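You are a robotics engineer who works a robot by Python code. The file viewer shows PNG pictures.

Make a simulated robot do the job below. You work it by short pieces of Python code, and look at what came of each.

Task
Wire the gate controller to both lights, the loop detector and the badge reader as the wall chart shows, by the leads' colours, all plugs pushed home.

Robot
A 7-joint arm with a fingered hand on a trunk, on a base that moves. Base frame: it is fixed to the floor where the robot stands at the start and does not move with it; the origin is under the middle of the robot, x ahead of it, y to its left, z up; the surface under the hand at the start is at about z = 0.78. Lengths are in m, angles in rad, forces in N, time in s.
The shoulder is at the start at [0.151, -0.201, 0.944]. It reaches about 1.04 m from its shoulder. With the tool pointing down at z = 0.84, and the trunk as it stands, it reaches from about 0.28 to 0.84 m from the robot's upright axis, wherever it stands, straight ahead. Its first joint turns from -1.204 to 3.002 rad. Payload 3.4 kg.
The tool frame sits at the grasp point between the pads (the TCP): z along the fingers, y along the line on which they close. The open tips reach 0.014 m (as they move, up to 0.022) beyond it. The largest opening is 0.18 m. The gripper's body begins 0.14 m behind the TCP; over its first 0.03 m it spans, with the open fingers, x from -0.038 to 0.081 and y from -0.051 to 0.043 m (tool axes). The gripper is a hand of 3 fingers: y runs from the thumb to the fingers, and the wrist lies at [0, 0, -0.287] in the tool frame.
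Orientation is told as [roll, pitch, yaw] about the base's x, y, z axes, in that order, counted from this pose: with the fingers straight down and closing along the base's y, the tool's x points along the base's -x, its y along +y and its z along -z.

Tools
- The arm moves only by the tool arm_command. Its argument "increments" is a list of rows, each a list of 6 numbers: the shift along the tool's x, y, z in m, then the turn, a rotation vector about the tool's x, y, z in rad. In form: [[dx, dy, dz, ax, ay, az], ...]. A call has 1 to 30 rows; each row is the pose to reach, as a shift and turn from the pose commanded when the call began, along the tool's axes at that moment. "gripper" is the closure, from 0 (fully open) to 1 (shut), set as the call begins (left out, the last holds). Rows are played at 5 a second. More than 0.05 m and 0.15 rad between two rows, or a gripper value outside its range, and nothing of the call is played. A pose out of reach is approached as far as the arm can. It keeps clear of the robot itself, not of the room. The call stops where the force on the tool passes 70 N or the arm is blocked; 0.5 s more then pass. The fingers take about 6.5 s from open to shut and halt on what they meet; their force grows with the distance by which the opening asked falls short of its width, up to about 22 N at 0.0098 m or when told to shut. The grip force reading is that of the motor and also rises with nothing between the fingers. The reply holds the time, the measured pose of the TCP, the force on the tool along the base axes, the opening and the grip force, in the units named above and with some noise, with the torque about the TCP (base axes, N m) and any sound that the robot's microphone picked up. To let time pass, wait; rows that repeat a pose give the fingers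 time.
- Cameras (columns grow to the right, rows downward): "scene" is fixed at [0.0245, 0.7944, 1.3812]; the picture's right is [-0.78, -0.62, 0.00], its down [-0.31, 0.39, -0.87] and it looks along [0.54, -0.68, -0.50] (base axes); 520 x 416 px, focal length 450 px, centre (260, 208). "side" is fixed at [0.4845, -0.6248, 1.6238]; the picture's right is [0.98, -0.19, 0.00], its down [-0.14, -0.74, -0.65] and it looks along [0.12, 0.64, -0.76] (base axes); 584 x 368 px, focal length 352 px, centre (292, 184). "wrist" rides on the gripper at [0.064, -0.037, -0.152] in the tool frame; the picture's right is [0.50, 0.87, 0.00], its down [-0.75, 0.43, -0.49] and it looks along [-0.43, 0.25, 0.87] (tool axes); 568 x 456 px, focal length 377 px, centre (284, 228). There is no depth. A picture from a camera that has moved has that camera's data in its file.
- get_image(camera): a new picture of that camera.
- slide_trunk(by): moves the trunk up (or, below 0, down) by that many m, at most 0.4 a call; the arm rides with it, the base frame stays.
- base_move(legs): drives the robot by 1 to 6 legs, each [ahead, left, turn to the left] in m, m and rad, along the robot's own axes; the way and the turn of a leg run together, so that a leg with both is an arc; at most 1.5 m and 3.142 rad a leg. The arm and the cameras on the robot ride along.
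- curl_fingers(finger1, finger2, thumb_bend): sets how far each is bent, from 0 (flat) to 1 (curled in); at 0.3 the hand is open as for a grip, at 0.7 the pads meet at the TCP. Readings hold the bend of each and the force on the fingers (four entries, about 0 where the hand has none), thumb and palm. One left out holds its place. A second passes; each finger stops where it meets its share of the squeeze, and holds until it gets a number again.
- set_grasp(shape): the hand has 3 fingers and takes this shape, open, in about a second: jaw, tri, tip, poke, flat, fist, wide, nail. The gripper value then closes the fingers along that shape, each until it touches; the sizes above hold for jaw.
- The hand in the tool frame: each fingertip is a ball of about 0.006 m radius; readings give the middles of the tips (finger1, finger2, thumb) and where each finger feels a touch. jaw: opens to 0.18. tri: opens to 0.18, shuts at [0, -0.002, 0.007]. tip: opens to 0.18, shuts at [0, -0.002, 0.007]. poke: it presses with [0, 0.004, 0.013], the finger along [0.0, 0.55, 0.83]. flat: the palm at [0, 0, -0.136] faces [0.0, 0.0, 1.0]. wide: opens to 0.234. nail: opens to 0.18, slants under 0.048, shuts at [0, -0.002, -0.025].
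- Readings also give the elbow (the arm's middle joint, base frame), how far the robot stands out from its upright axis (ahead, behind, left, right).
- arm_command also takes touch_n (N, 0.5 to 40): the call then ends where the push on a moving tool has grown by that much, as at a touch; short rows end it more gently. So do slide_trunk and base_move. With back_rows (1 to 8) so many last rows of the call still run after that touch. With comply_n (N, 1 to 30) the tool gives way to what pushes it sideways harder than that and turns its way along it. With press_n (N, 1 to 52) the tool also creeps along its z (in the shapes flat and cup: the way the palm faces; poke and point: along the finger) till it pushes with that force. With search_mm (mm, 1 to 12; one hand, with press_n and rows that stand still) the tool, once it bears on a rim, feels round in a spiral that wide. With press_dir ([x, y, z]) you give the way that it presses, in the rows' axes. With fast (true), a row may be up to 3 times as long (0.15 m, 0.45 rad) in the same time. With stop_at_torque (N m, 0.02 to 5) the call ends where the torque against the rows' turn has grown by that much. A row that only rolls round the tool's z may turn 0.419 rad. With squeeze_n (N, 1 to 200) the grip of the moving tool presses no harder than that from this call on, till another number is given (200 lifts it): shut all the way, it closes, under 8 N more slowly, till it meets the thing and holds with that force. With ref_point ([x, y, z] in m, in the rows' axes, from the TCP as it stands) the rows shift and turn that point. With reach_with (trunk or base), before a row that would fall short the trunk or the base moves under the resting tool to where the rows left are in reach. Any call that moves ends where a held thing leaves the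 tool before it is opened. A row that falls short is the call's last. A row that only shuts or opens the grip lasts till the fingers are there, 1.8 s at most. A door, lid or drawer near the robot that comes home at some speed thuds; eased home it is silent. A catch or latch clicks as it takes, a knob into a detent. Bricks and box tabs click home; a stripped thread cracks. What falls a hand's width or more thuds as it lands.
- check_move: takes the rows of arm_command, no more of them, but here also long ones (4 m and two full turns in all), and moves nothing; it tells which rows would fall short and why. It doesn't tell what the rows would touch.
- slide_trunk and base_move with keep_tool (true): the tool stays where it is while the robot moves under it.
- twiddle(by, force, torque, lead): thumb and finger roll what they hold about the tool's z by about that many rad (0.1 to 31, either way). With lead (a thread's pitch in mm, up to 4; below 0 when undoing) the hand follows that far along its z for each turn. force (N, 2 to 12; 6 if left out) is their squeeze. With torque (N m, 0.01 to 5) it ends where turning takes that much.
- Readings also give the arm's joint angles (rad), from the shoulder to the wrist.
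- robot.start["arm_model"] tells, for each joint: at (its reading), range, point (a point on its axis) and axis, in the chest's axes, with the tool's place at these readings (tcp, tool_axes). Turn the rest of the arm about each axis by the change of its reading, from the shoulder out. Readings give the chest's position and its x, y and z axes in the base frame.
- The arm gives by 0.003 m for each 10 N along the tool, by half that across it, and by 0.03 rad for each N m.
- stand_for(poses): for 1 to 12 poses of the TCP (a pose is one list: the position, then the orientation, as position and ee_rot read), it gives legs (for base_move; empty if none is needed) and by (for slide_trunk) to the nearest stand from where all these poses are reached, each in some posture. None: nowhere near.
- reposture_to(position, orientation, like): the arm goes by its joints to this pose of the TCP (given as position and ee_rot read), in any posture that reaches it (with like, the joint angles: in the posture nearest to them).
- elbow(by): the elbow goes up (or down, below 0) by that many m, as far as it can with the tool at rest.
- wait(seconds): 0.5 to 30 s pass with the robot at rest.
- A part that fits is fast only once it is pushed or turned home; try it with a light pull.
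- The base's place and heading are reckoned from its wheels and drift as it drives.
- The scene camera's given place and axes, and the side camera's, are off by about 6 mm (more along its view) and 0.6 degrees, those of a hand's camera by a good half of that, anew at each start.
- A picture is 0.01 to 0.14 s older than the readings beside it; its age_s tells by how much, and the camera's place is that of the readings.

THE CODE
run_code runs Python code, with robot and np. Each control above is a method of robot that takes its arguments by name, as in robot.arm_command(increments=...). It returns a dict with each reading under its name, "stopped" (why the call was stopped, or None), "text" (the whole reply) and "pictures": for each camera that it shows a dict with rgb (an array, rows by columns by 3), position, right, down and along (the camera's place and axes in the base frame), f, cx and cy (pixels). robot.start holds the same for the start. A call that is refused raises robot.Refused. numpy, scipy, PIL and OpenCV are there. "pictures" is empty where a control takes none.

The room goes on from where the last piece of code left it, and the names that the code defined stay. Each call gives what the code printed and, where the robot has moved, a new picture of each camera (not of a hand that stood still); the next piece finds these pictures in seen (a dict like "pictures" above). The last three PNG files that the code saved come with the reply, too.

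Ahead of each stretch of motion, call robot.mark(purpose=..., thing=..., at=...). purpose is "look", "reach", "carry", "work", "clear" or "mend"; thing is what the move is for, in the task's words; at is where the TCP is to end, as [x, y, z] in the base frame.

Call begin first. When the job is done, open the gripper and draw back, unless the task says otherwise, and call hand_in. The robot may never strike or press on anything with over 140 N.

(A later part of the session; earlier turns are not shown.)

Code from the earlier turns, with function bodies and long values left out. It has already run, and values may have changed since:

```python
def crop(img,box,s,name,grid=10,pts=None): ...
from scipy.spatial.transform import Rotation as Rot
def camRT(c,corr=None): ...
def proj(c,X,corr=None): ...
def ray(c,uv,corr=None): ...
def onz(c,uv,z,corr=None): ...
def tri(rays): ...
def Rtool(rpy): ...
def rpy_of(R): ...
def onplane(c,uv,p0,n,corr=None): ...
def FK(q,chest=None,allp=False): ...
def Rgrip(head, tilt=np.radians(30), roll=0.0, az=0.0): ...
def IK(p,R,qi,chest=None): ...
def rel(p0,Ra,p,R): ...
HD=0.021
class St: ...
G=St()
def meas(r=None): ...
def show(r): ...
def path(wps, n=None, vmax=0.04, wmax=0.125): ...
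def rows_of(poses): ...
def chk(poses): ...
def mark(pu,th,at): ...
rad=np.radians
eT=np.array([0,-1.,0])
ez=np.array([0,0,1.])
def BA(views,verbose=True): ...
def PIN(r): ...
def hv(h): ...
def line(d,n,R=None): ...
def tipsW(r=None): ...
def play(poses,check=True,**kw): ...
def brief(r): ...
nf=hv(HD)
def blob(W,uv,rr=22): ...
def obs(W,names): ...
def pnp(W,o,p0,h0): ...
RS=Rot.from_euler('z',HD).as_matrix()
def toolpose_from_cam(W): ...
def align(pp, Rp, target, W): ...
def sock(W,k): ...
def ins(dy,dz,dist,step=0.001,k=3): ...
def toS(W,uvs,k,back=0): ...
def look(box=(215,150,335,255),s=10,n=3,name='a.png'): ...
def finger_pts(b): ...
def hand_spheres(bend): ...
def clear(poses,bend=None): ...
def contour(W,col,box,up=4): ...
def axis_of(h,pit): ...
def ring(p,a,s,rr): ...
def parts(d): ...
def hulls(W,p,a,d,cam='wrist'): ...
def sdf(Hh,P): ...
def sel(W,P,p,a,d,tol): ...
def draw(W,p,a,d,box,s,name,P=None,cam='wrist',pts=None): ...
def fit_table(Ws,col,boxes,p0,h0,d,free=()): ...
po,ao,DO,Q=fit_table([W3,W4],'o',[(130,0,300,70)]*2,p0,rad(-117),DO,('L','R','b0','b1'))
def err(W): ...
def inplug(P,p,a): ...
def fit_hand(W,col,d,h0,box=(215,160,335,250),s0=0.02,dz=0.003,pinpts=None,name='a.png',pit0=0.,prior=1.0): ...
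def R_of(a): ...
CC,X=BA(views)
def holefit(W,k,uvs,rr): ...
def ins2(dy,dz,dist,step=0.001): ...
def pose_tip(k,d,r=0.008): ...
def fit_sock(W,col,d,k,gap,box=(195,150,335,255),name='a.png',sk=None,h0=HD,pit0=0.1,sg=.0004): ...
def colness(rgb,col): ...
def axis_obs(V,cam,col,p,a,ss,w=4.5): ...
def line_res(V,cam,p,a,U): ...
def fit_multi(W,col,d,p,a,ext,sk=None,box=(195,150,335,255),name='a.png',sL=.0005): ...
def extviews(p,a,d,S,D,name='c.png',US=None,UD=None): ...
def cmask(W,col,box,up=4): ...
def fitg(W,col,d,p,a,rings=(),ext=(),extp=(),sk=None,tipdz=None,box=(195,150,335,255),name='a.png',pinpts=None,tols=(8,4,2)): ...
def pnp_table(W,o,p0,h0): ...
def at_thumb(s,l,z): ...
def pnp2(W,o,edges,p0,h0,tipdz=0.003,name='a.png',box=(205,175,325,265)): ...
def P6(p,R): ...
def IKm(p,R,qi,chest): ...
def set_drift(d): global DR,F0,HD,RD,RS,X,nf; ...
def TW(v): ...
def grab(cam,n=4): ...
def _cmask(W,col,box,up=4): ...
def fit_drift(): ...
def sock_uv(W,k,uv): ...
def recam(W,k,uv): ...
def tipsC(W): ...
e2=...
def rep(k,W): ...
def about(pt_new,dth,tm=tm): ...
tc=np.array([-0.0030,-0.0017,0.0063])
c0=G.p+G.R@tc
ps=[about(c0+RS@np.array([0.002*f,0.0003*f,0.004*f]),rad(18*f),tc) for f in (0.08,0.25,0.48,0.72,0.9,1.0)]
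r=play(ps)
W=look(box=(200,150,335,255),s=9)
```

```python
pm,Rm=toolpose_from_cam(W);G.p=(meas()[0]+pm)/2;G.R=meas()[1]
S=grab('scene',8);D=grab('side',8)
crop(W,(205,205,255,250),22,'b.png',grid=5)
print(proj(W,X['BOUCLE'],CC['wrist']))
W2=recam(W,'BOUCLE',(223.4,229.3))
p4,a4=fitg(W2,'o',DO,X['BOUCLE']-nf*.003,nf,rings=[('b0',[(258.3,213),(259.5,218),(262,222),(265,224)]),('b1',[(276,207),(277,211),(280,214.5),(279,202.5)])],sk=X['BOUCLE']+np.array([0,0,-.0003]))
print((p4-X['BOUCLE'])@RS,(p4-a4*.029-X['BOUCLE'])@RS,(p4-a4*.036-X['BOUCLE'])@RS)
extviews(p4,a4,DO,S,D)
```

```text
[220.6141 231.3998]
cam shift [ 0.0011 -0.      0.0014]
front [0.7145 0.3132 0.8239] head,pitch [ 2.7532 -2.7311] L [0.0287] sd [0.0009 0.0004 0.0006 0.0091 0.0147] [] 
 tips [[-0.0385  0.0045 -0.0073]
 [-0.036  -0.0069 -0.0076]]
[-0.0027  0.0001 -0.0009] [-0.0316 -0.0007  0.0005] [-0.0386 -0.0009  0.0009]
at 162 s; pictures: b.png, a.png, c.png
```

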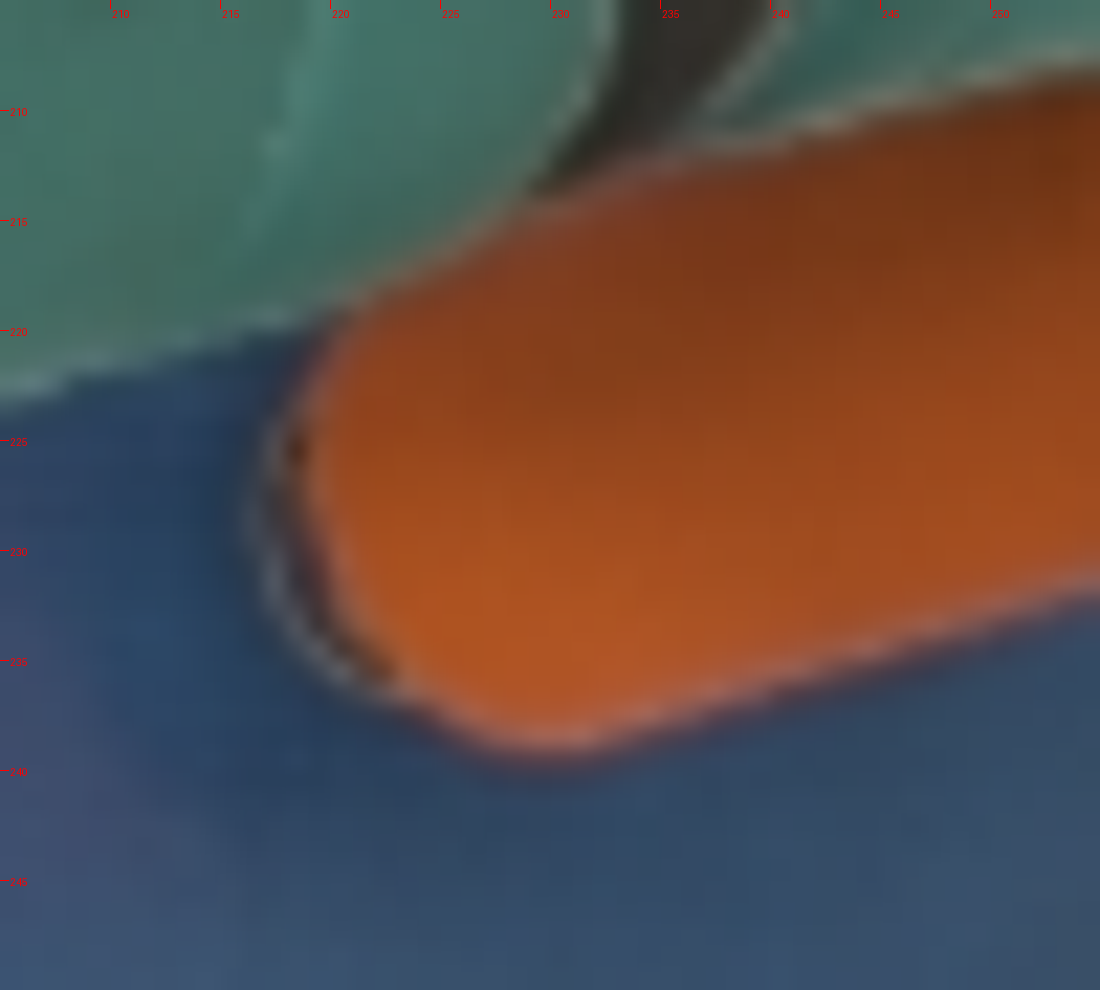

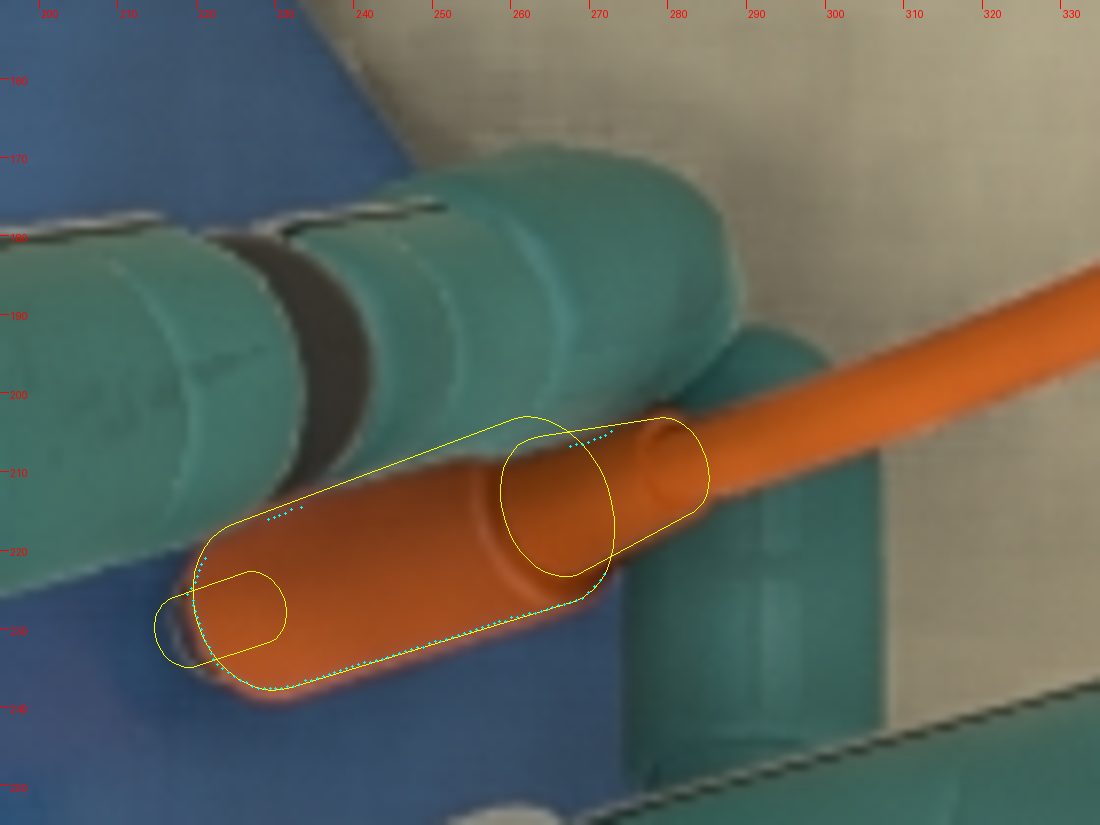

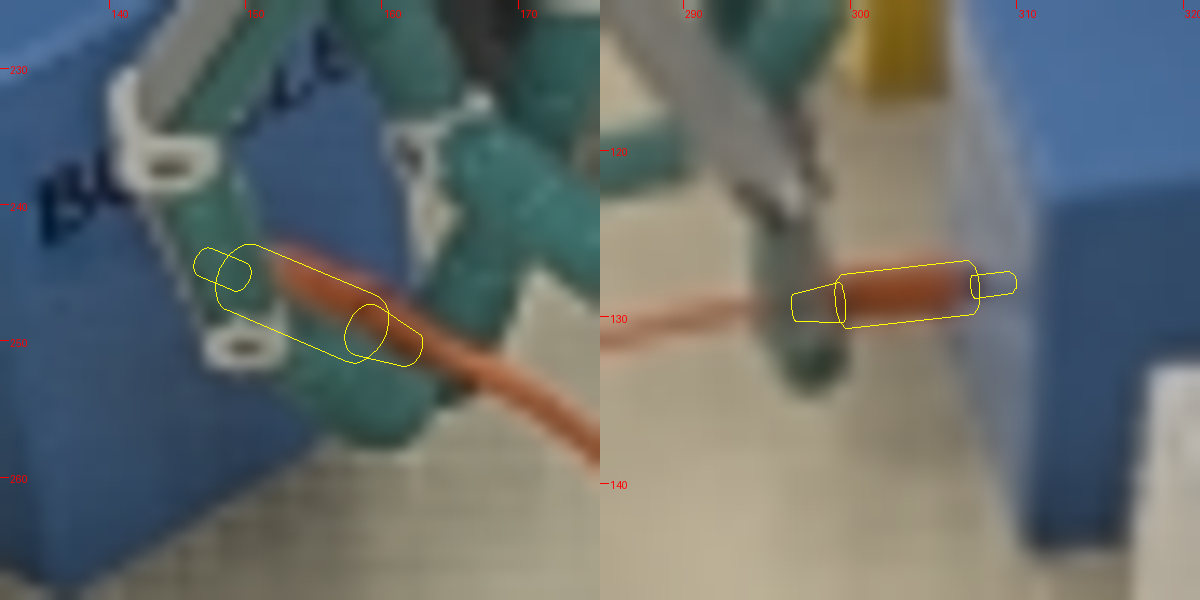

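```python
tm=np.array([-0.0022,-0.0016,0.007])
c0=G.p+G.R@tm
ps=[about(c0+RS@np.array([0.001*f,0.0009*f,-0.0013*f]),rad(17*f),tm) for f in (0.08,0.25,0.48,0.72,0.9,1.0)]
ps+=[(ps[-1][0]+nf*0.001*(i+1),ps[-1][1]) for i in range(6)]
mark('work','orange plug into the loop detector',ps[-1][0]+RS@np.array([.004,0,0]))
r=play(ps,touch_n=12);brief(r)
W=look(box=(200,150,335,255),s=9);rep('BOUCLE',W)
```

```text
t 165.1 stop None p [0.6802, 0.3129, 0.8224] rpy [-0.107, -0.133, 0.498] F [-0.6, -0.3, -1.7] M [0.01, 0.02, 0.01] 
  ff [0.1, 0.1, 0.0, 0.0, 0.0, 0.1] bend [1.0, 0.71, 0.7] tips [[-0.0037, 0.0009, 0.0063], [0.0003, -0.0078, 0.01]] q [2.356, 0.274, -1.604, 1.438, 1.695, -1.625, -0.904]
tips [[-0.033   0.0028 -0.0081]
 [-0.0321 -0.0069 -0.0114]] [[-0.0341  0.0035 -0.008 ]
 [-0.0331 -0.0062 -0.0113]] sep 0.010265476121447023
at 165 s; pictures: scene, wrist, side, a.png
```

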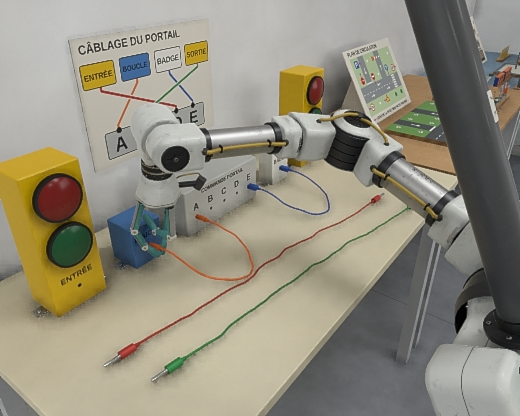

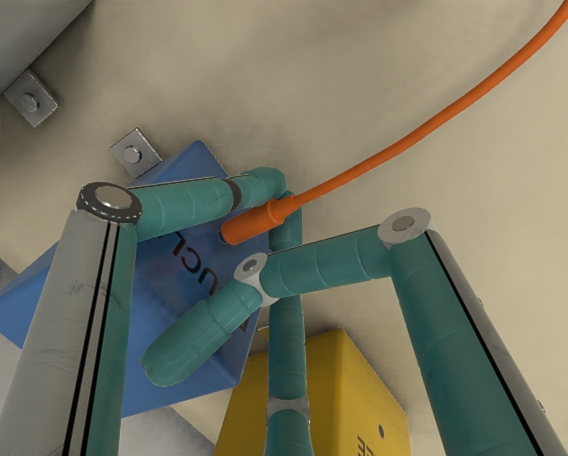

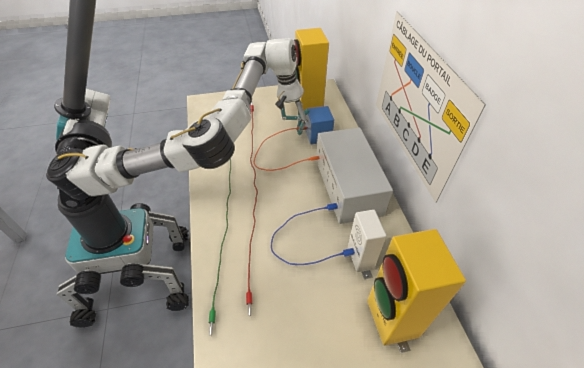

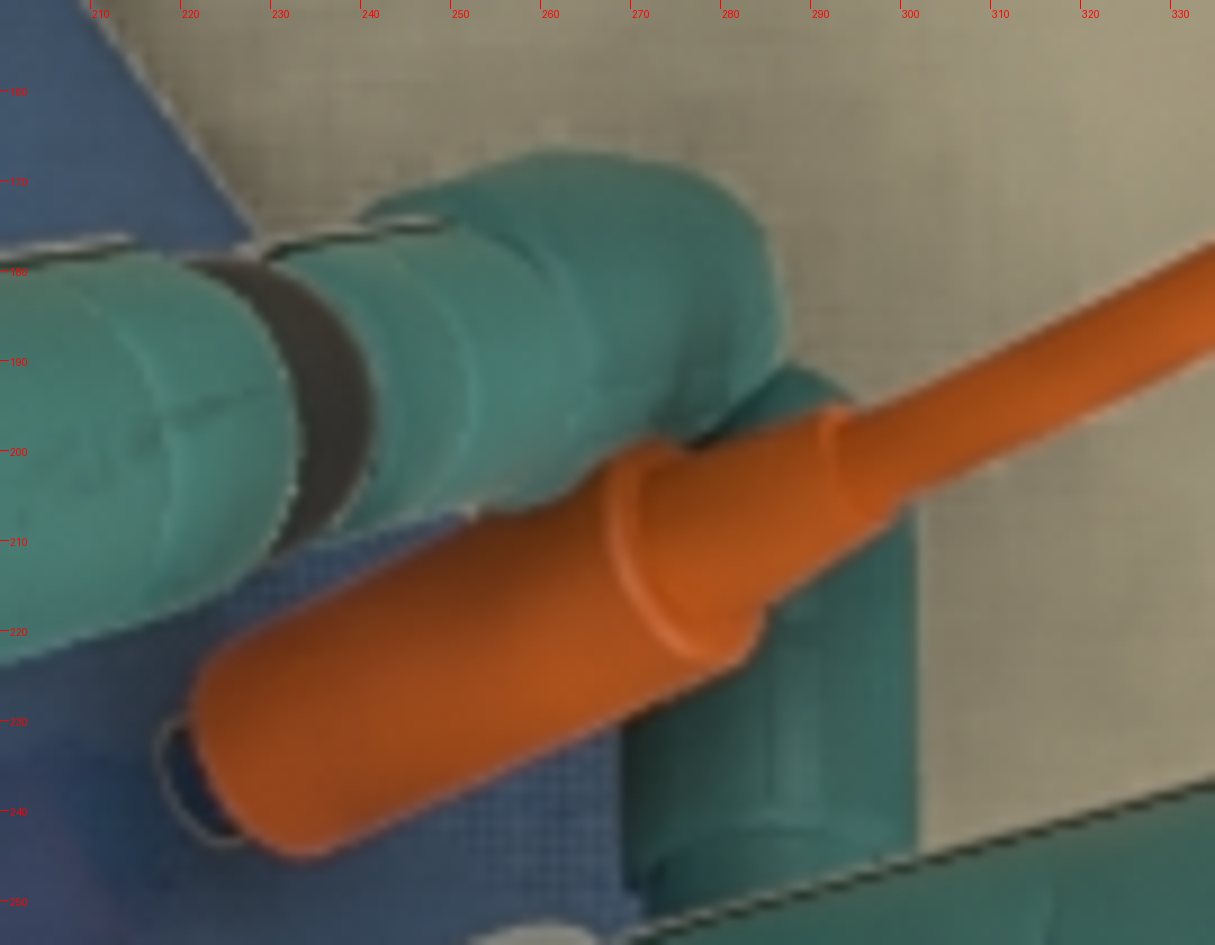

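```python
S=grab('scene',8);D=grab('side',8)
print(proj(W,X['BOUCLE'],CC['wrist']))
W2=recam(W,'BOUCLE',(223.0,236.2))
p4,a4=fitg(W2,'o',DO,X['BOUCLE']-nf*.003,axis_of(HD,rad(-6)),rings=[('b0',[(271,203),(271.3,209),(274,216),(278,221)]),('b1',[(291.5,197),(292.5,202),(296,207)])],sk=X['BOUCLE']+np.array([0,0,-.0003]))
print((p4-X['BOUCLE'])@RS,(p4-a4*.029-X['BOUCLE'])@RS,(p4-a4*.036-X['BOUCLE'])@RS)
extviews(p4,a4,DO,S,D)
# history of contacts
for r in G.log[-45:]:
    p,R=meas(r);t=r.get('touch')
    n=[None if (t is None or t[i] is None) else ((R@(np.array(t[i])-r['fingertips'][i]))@RS*1000).round(1) for i in (1,2)]
    k=min(X,key=lambda k:np.linalg.norm(X[k]-p))
    print(r['t'],k,((tipsW(r)[1:].mean(0)-X[k])@RS*1000).round(1),'sep',round(1000*np.linalg.norm(np.diff(tipsW(r)[1:],axis=0)),1),'F',r['wrist_force'],r['finger forces'][1],r['finger forces'][4],n,'tilt',round(np.degrees(np.arccos(-R[2,2]))),r.get('heard'),(r['stopped'] or '')[:40])
```

```text
[220.2765 237.6801]
cam shift [ 0.0012 -0.0002  0.0008]
front [0.7139 0.3138 0.8238] head,pitch [ 2.1785 -5.0003] L [0.0286] sd [0.0005 0.0003 0.0006 0.0121 0.0254] [] 
 tips [[-0.029   0.003  -0.0089]
 [-0.0279 -0.0067 -0.0121]]
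[-0.0032  0.0007 -0.0009] [-0.0321  0.0002  0.0016] [-0.039   0.0001  0.0022]
36.4 BADGE [-37.3  -5.9  -1.4] sep 15.6 F [-8.7, -1.2, 1.2] 6.2 6.8 [array([ 5.5, -1. , -2.1]), array([3.2, 2.2, 0.4])] tilt 33 None 
38.7 BADGE [-30.8  -5.6   1.2] sep 17.4 F [-17.6, -0.9, 0.9] 9.9 12.8 [array([ 5.5, -1.8, -1.8]), array([ 5.4,  1. , -0.7])] tilt 33 snap 
40.8 BADGE [-33.2  -5.6   1.5] sep 16.5 F [-0.7, 2.9, 0.7] 5.0 1.9 [array([ 0.4, -4.3, -0.4]), array([0.2, 3.7, 0.1])] tilt 33 None 
46.8 oR [18.7 27.3 32.8] sep 42.9 F [0.4, -0.3, -0.5] 0.0 0.0 [None, None] tilt 32 None 
49.3 oR [ 5.  -1.5  5.2] sep 42.9 F [0.0, -0.1, -0.5] 0.0 0.1 [None, None] tilt 32 None 
55.7 A [-45.2  -4.8   1.2] sep 19.6 F [0.3, 0.0, -0.4] 6.8 6.8 [array([ 0.4, -4.4, -3. ]), array([ 1.3,  4.7, -2. ])] tilt 31 None 
57.3 A [-29.3  -4.6   5.1] sep 19.6 F [-0.3, 0.8, -0.4] 6.6 6.9 [array([ 2.1, -4.1, -3.1]), array([-0. ,  4.2, -1.6])] tilt 29 None 
60.6 A [-22.9  -3.7   3.2] sep 17.9 F [-2.4, -0.6, 0.6] 7.1 7.6 [array([ 2.5, -3.8, -4.3]), array([ 0.2,  2.8, -1. ])] tilt 29 None stopped in row 12: the force on the tool
62.0 A [-20.6  -4.3   8.9] sep 8.5 F [-0.8, 0.4, 0.3] 0.0 0.0 [None, None] tilt 29 None stopped in row 6: the held thing left th
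63.9 A [-45.6  -7.8  11.1] sep 8.5 F [-0.1, -0.1, -0.3] 0.0 0.0 [None, None] tilt 33 None 
66.4 A [-34.   -3.5  -7.8] sep 35.3 F [-0.5, -0.2, 0.3] 0.0 0.1 [None, None] tilt 33 None 
70.7 A [-25.9  -6.4  -7.1] sep 13.1 F [0.7, 0.6, -0.3] 0.4 0.3 [array([ 0.6, -1.6,  8.4]), None] tilt 33 None 
72.8 A [-35.1  -4.9  -2.2] sep 30.3 F [-2.0, -1.0, 0.0] 0.0 0.0 [None, None] tilt 33 None 
74.7 A [-35.7  -7.5 -12.9] sep 30.3 F [-0.7, 0.0, 0.0] 0.0 0.0 [None, None] tilt 49 None 
78.2 A [-52.9  -5.    8.4] sep 14.4 F [-0.1, -0.4, -0.2] 10.4 10.5 [array([-0.8, -3.3, -2.1]), array([ 1. ,  3.4, -0.8])] tilt 25 None 
79.7 A [-44.   -4.8   3.5] sep 14.4 F [0.3, -0.5, -0.4] 10.4 10.5 [array([-0.3, -3.7, -1.6]), array([ 0.9,  3.4, -1.4])] tilt 26 None 
82.5 A [-36.9  -2.1   1.2] sep 14.7 F [-2.1, -0.6, -1.1] 11.2 11.5 [array([ 0.8, -4.6, -0.6]), array([ 1.8,  3.4, -1.3])] tilt 26 None stopped in row 11: the force on the tool
85.2 A [-32.5  -7.7   4.2] sep 13.2 F [-11.9, -1.6, 0.7] 11.6 17.0 [array([-0.5, -2.4,  0.3]), array([ 2.4,  3. , -1. ])] tilt 26 None 
86.8 A [-29.3  -2.5   1.4] sep 13.8 F [-15.9, -6.6, 1.1] 12.3 23.6 [array([-0.5, -3.7, -0.3]), array([ 2.3,  3. , -0.3])] tilt 26 snap 
88.6 A [-30.6  -4.7   2.1] sep 13.4 F [-0.2, 1.5, -0.2] 12.2 11.8 [array([ 0.5, -3.3, -1.1]), array([ 0.2,  3.4, -1.5])] tilt 26 None 
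94.4 bL [  31.3 -184.6   25.7] sep 37.4 F [0.2, -0.3, 0.2] 0.0 0.1 [None, None] tilt 28 None 
97.7 bL [  31.1 -182.4    0.9] sep 37.4 F [0.4, -0.3, 0.1] 0.0 0.1 [None, None] tilt 28 None 
104.5 trf [15.2 29.6 29.7] sep 22.5 F [-0.8, 0.3, -0.4] 9.9 9.8 [array([-0.3, -4.5,  0.5]), array([0.6, 3.9, 0.4])] tilt 28 None 
106.4 E [-37.6  -5.1   1.9] sep 22.5 F [1.0, -0.3, -0.1] 10.0 10.0 [array([ 0.7, -4.6, -1. ]), array([-0.3,  3. ,  0.3])] tilt 30 None 
110.3 E [-29.6  -2.2   3. ] sep 21.9 F [-2.4, -1.2, 0.4] 10.0 10.9 [array([-0.2, -3.7,  0.8]), array([ 0.1,  4.6, -0.5])] tilt 30 None stopped in row 16: the force on the tool
113.1 E [-25.   -4.1   4.5] sep 23.0 F [-11.9, -2.8, 1.4] 11.1 13.8 [array([-0.8, -4.6, -1.2]), array([0.3, 3.3, 0.1])] tilt 29 None 
113.8 E [-25.2  -4.    4.6] sep 21.8 F [-3.8, -2.7, 0.9] 10.2 12.0 [array([-0.8, -3.6,  0.5]), array([ 2.1,  2.7, -0.9])] tilt 30 None 
117.4 E [-35.4  -6.4   3.8] sep 35.7 F [-1.6, -0.5, -0.8] 0.0 0.0 [None, None] tilt 33 None 
122.5 E [-30.9  -6.    1. ] sep 16.0 F [-13.0, 3.1, 0.6] 6.8 10.1 [array([ 4. , -2.3, -1.6]), array([ 4.7,  1.2, -0.1])] tilt 32 snap stopped in row 15: the force on the tool
123.9 E [-37.8  -5.6   2.1] sep 17.4 F [-1.3, 1.2, 0.6] 0.9 0.3 [array([ 1. , -5. ,  0.6]), array([ 1. ,  6. , -0.5])] tilt 33 None 
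127.1 D [-43.3 -17.3  71.5] sep 39.2 F [0.3, -0.2, -1.1] 0.0 0.1 [None, None] tilt 30 None 
132.4 oLt [-2.2 59.8 19.2] sep 39.2 F [0.3, 0.5, 0.2] 0.0 0.1 [None, None] tilt 29 None 
133.8 oLt [ 3.5 61.1  3.8] sep 39.2 F [-0.3, -0.3, -0.4] 0.1 0.1 [None, None] tilt 29 None 
138.4 BOUCLE [-60.1   1.3   1.8] sep 12.2 F [-0.5, 0.8, -0.3] 9.7 8.6 [array([ 1.1, -2.3, -3.7]), array([-0.3,  3. , -1.9])] tilt 19 None 
140.7 BOUCLE [-46.9  -0.2   3.2] sep 12.2 F [-0.1, -0.7, 0.9] 9.6 8.3 [array([ 1.4, -3.3, -3.3]), array([-0.8,  2.8, -1.4])] tilt 20 None 
143.4 BOUCLE [-39.9   1.7   3.7] sep 10.6 F [-1.6, 0.0, -1.2] 10.4 8.8 [array([ 1.6, -2. , -4.1]), array([-0.6,  2.3, -1.6])] tilt 20 None stopped in row 11: the force on the tool
146.0 BOUCLE [-34.4  -2.5   4.2] sep 9.7 F [-2.5, -2.6, 2.4] 6.2 0.0 [array([ 1.6, -0.1, -5.1]), None] tilt 20 None stopped in row 10: the held thing left t
149.9 BOUCLE [-37.4   0.5  -0.7] sep 29.4 F [-1.1, -0.6, -0.6] 0.0 0.0 [None, None] tilt 31 None 
153.7 BOUCLE [-42.1   2.6  -0.5] sep 13.1 F [-5.9, -0.6, 0.3] 7.7 7.0 [array([ 0.4, -3.7, -0.7]), array([ 0.9,  3.1, -2.5])] tilt 31 None 
155.4 BOUCLE [-39.3   2.3   0. ] sep 10.9 F [-9.1, 1.1, 0.7] 0.0 10.3 [None, array([ 6.7,  0.2, -3.3])] tilt 31 None stopped in row 5: the held thing left th
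157.0 BOUCLE [-41.6  -1.2   0.3] sep 10.8 F [-1.1, 0.7, 0.8] 0.0 0.0 [None, None] tilt 31 None 
159.3 BOUCLE [-35.3  -1.5  -3.3] sep 30.8 F [-0.1, 0.4, -1.2] 0.0 0.0 [None, None] tilt 31 None 
160.0 BOUCLE [-35.1  -1.9  -5.7] sep 30.8 F [-0.1, 0.4, -0.4] 0.0 0.0 [None, None] tilt 31 None 
162.0 BOUCLE [-40.1  -1.7  -6.6] sep 11.7 F [-0.7, -0.1, 0.2] 0.0 0.0 [None, None] tilt 27 None stopped in row 3: the held thing left th
165.1 BOUCLE [-32.6  -2.1  -9.8] sep 10.3 F [-0.6, -0.3, -1.7] 0.1 0.0 [None, None] tilt 10 None
at 165 s; pictures: a.png, c.png
```

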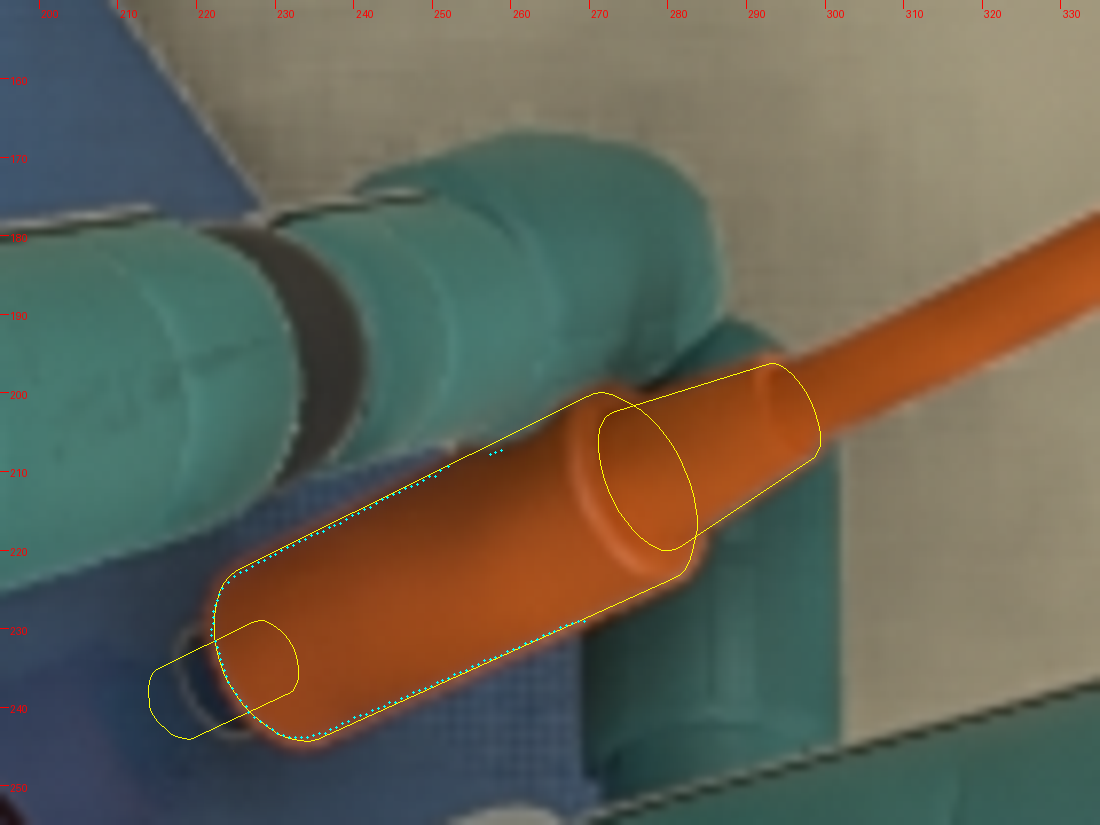

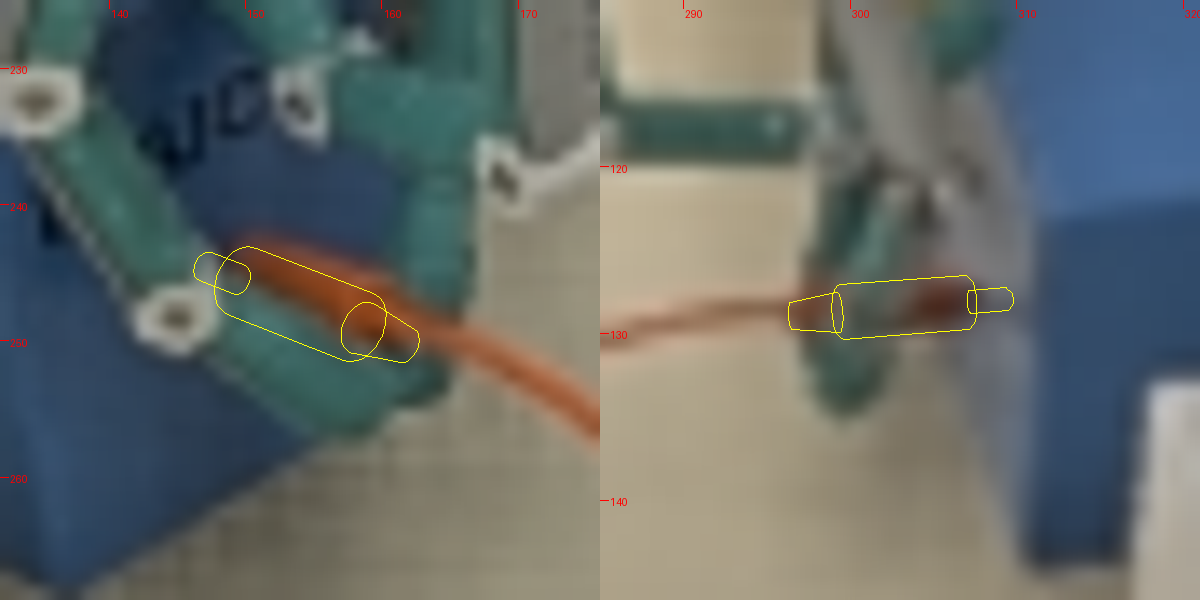

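```python
print(clear([(G.p,G.R)],[1,.655,.655]))
mark('mend','orange plug at the loop detector',G.p+np.array([-.005,0,.008]))
r=robot.curl_fingers(finger2=0.655,thumb_bend=0.655);G.last=r;brief(r)
W=look(box=(200,150,335,255),s=9);rep('BOUCLE',W)
S=grab('scene',8);D=grab('side',8)
```

```text
{'boucle': (0.0067, 0, 34)}
t 166.0 stop None p [0.6804, 0.3124, 0.8229] rpy [-0.108, -0.134, 0.497] F [0.2, -0.6, -0.9] M [-0.01, -0.01, -0.04] 
  ff [0.1, 0.1, 0.0, 0.0, 0.0, 0.0] bend [1.0, 0.65, 0.65] tips [[-0.0146, 0.01, 0.0075], [-0.0004, -0.0181, 0.0078]] q [2.356, 0.274, -1.604, 1.438, 1.695, -1.625, -0.904]
   mean force : [-0.1, 0.23, -0.09]
tips [[-0.0271  0.0153 -0.0083]
 [-0.0271 -0.0162 -0.0075]] [[-0.0281  0.016  -0.0083]
 [-0.0281 -0.0155 -0.0075]] sep 0.03148555224225863
at 166 s; pictures: scene, wrist, side, a.png
```

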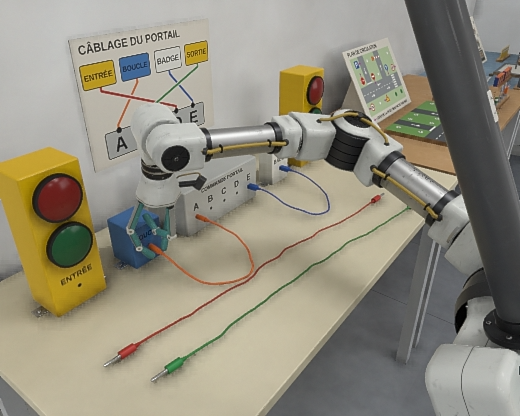

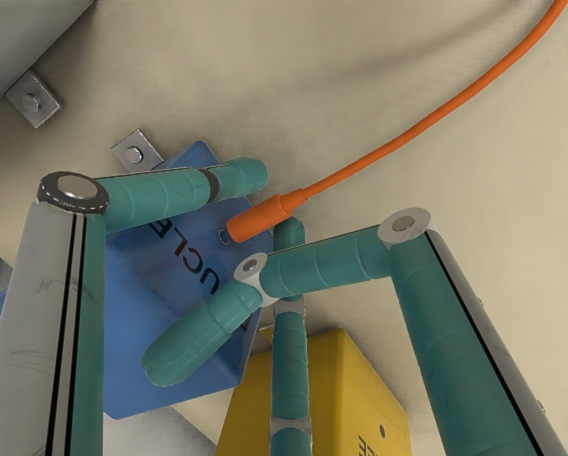

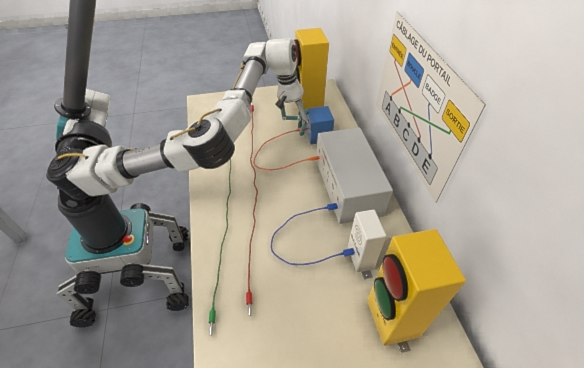

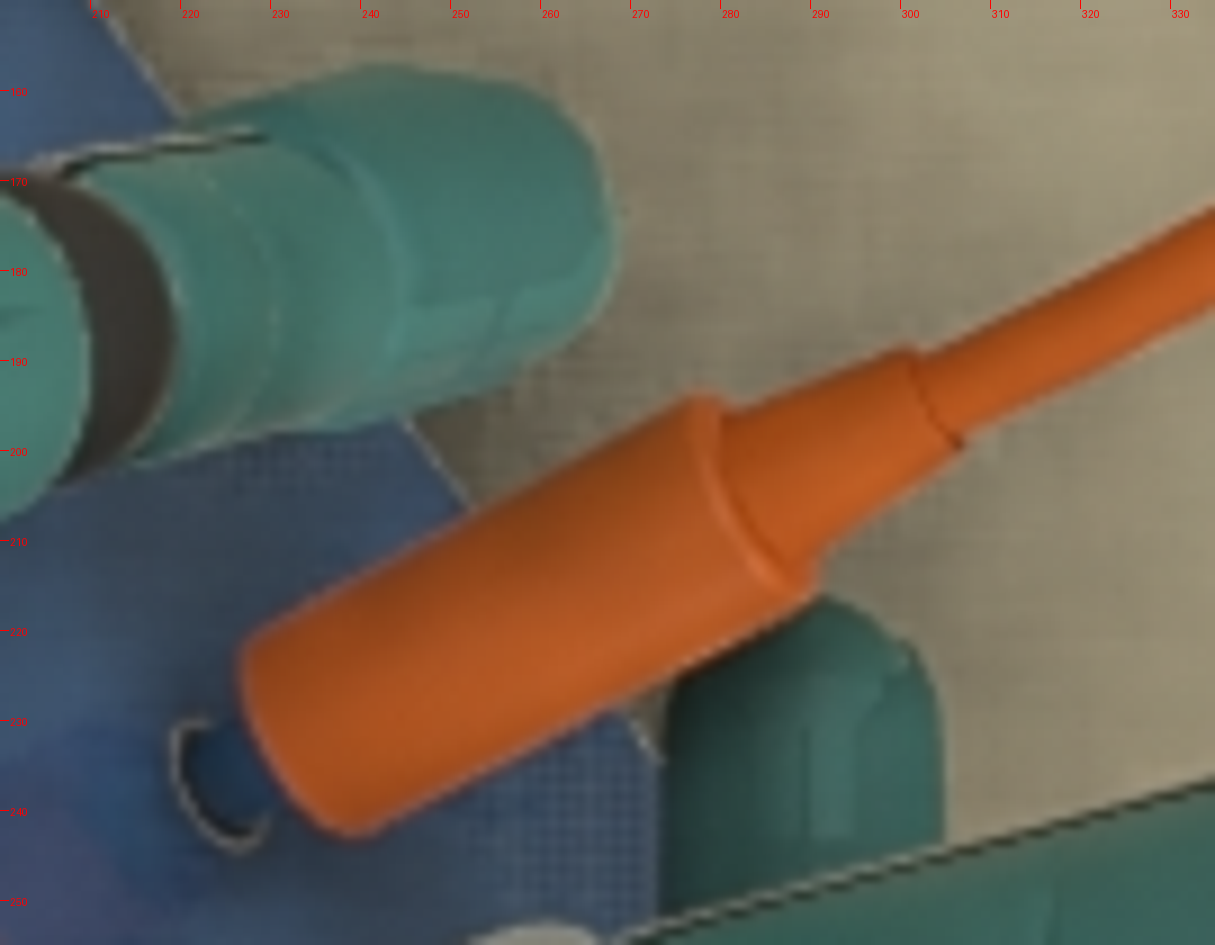

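```python
W=grab('wrist',10);W['r']=G.last
g=np.clip(W['rgb'].astype(float)*2.2,0,255).astype(np.uint8)
crop(g,(208,218,248,254),28,'b.png',grid=5,pts=[proj(W,X['BOUCLE'],CC['wrist'])])
W2=recam(W,'BOUCLE',(223.0,236.2))
p5,a5=fitg(W2,'o',DO,X['BOUCLE']-nf*.005-ez*.002,axis_of(HD,rad(6)),rings=[('b0',[(279.8,198),(281,204),(284,209),(287.5,213.5)]),('b1',[(301.5,191),(303,195),(306.5,199.2)])],sk=X['BOUCLE']+np.array([0,0,-.0005]),tols=(10,5,2))
print((p5-X['BOUCLE'])@RS,(p5-a5*.029-X['BOUCLE'])@RS,(p5-a5*.036-X['BOUCLE'])@RS)
extviews(p5,a5,DO,S,D)
```

```text
cam shift [0.0008 0.0002 0.0006]
front [0.7116 0.3142 0.8233] head,pitch [0.0362 7.2912] L [0.0284] sd [0.0004 0.0002 0.0005 0.0106 0.0265] [] 
 tips [[-0.0228  0.0146 -0.0034]
 [-0.022  -0.0169 -0.0027]]
[-0.0055  0.0011 -0.0014] [-0.0342  0.0017 -0.0051] [-0.0412  0.0018 -0.006 ]
at 166 s; pictures: b.png, a.png, c.png
```

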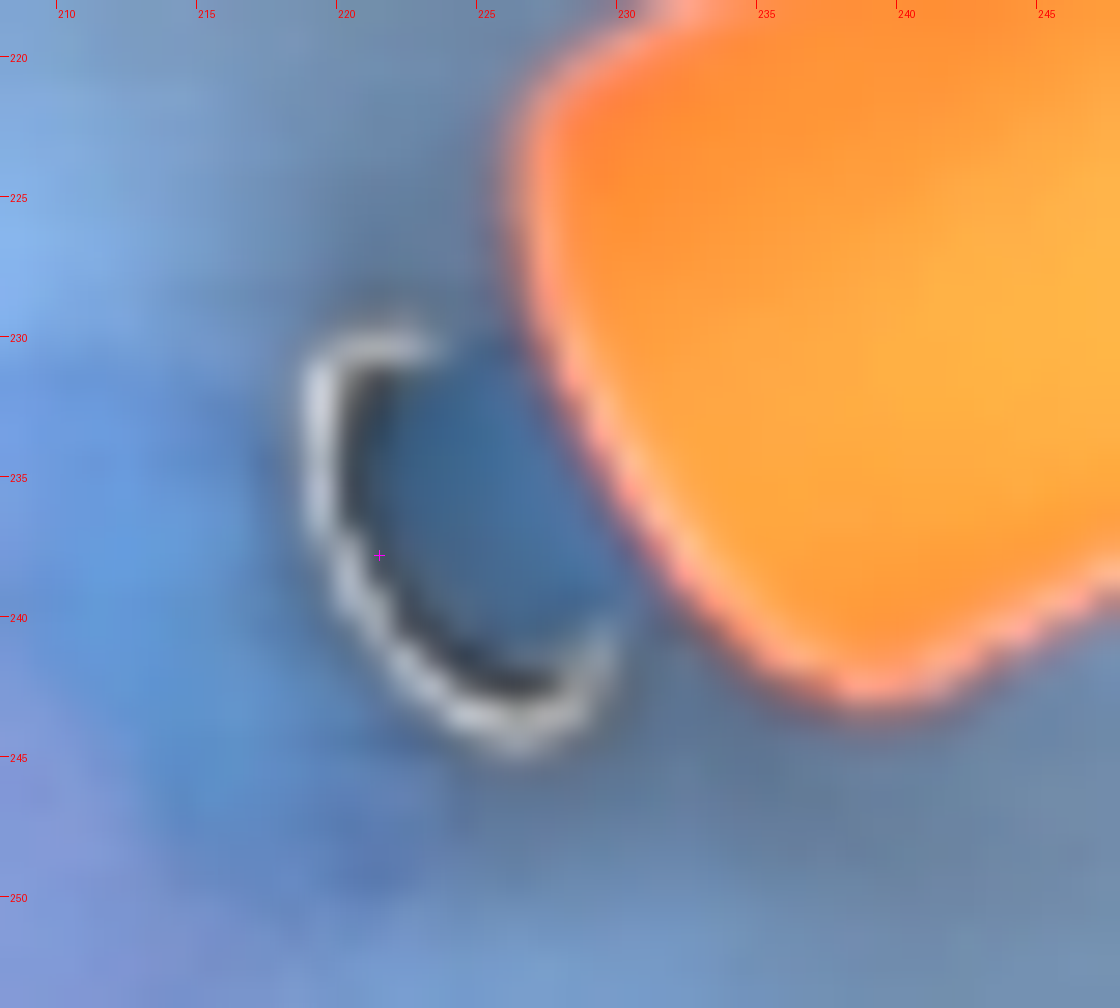

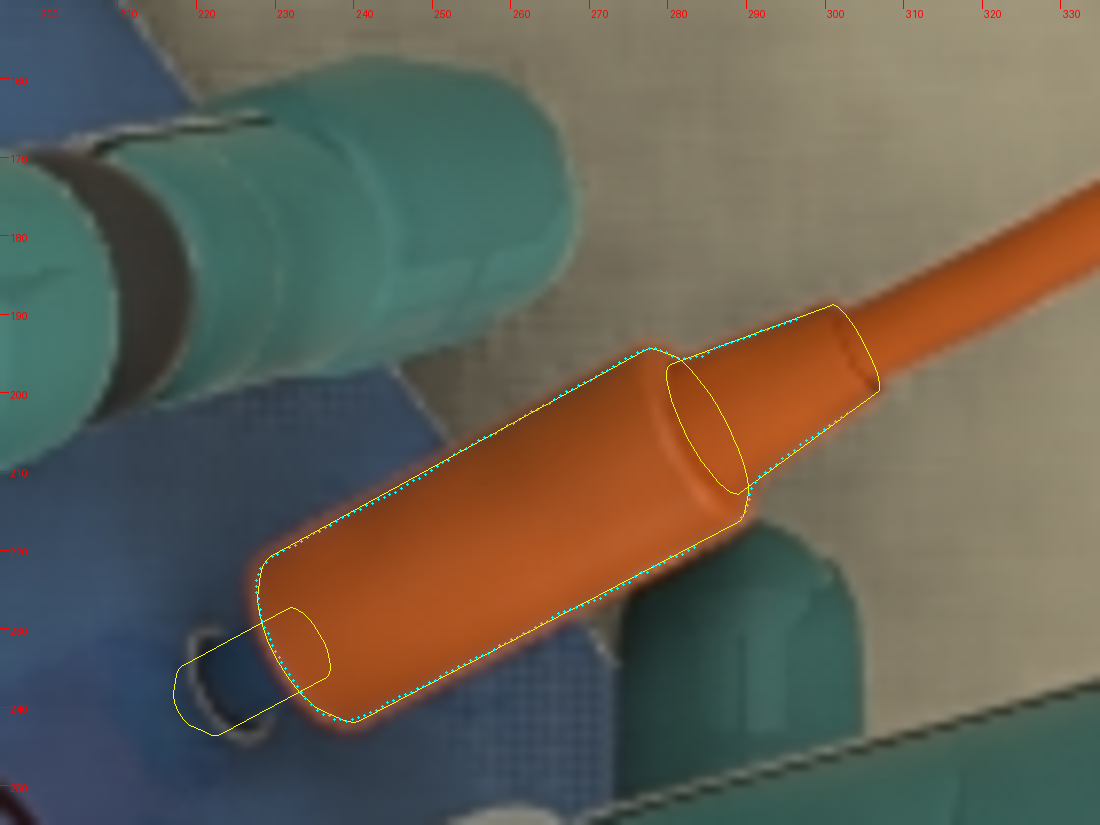

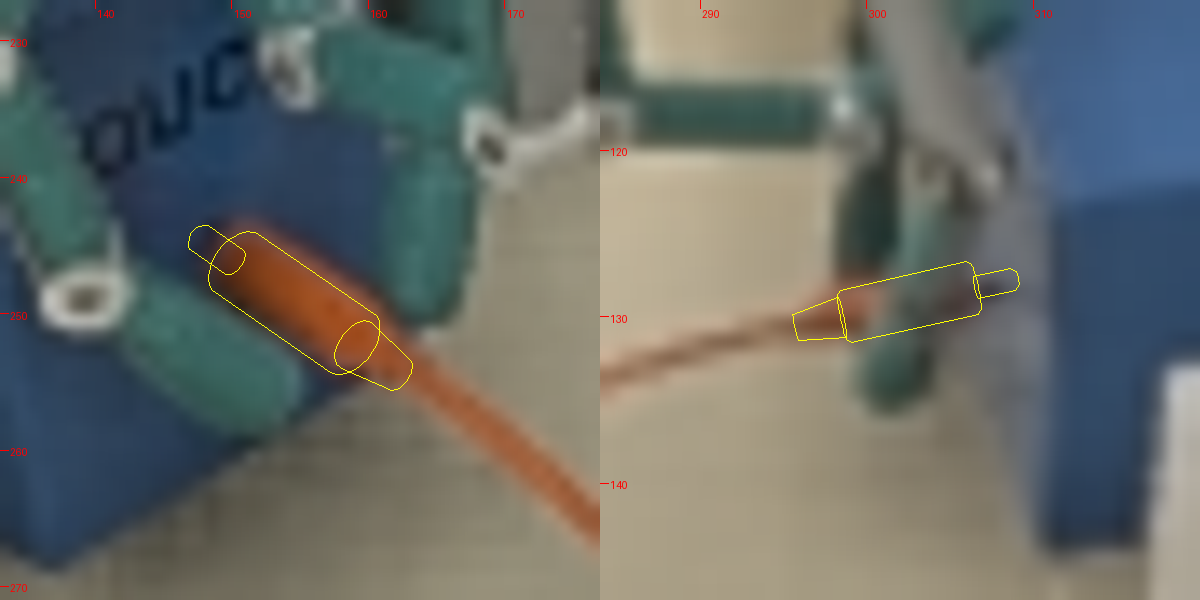

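```python
d=R_of(a5)@np.array([-0.0068,0.0003,0.0042]);print(d)
r=play(path([(G.p+d,G.R)],n=3));brief(r)
W=look(box=(200,150,335,255),s=9,n=6,name='b.png')
S=grab('scene',8);D=grab('side',8)
print(proj(W,X['BOUCLE'],CC['wrist']),inplug(tipsW()[1:],p5,a5),inplug(tipsC(W),p5,a5))
extviews(p5,a5,DO,S,D)
```

```text
[-0.0073  0.0003  0.0033]
t 167.2 stop None p [0.6721, 0.3136, 0.826] rpy [-0.108, -0.134, 0.497] F [0.4, 0.3, 1.1] M [0.02, 0.01, -0.03] 
  ff [0.0, 0.0, 0.1, 0.0, 0.0, 0.1] bend [1.0, 0.65, 0.65] tips [[-0.0146, 0.01, 0.0075], [-0.0004, -0.0181, 0.0078]] q [2.361, 0.283, -1.599, 1.463, 1.7, -1.63, -0.887]
[212.3089 238.0455] [[-0.0304  0.0149  0.    ]
 [-0.0297 -0.0165  0.0008]] [[-0.0302  0.0148  0.0009]
 [-0.0295 -0.0167  0.0015]]
at 167 s; pictures: scene, wrist, side, b.png, c.png
```

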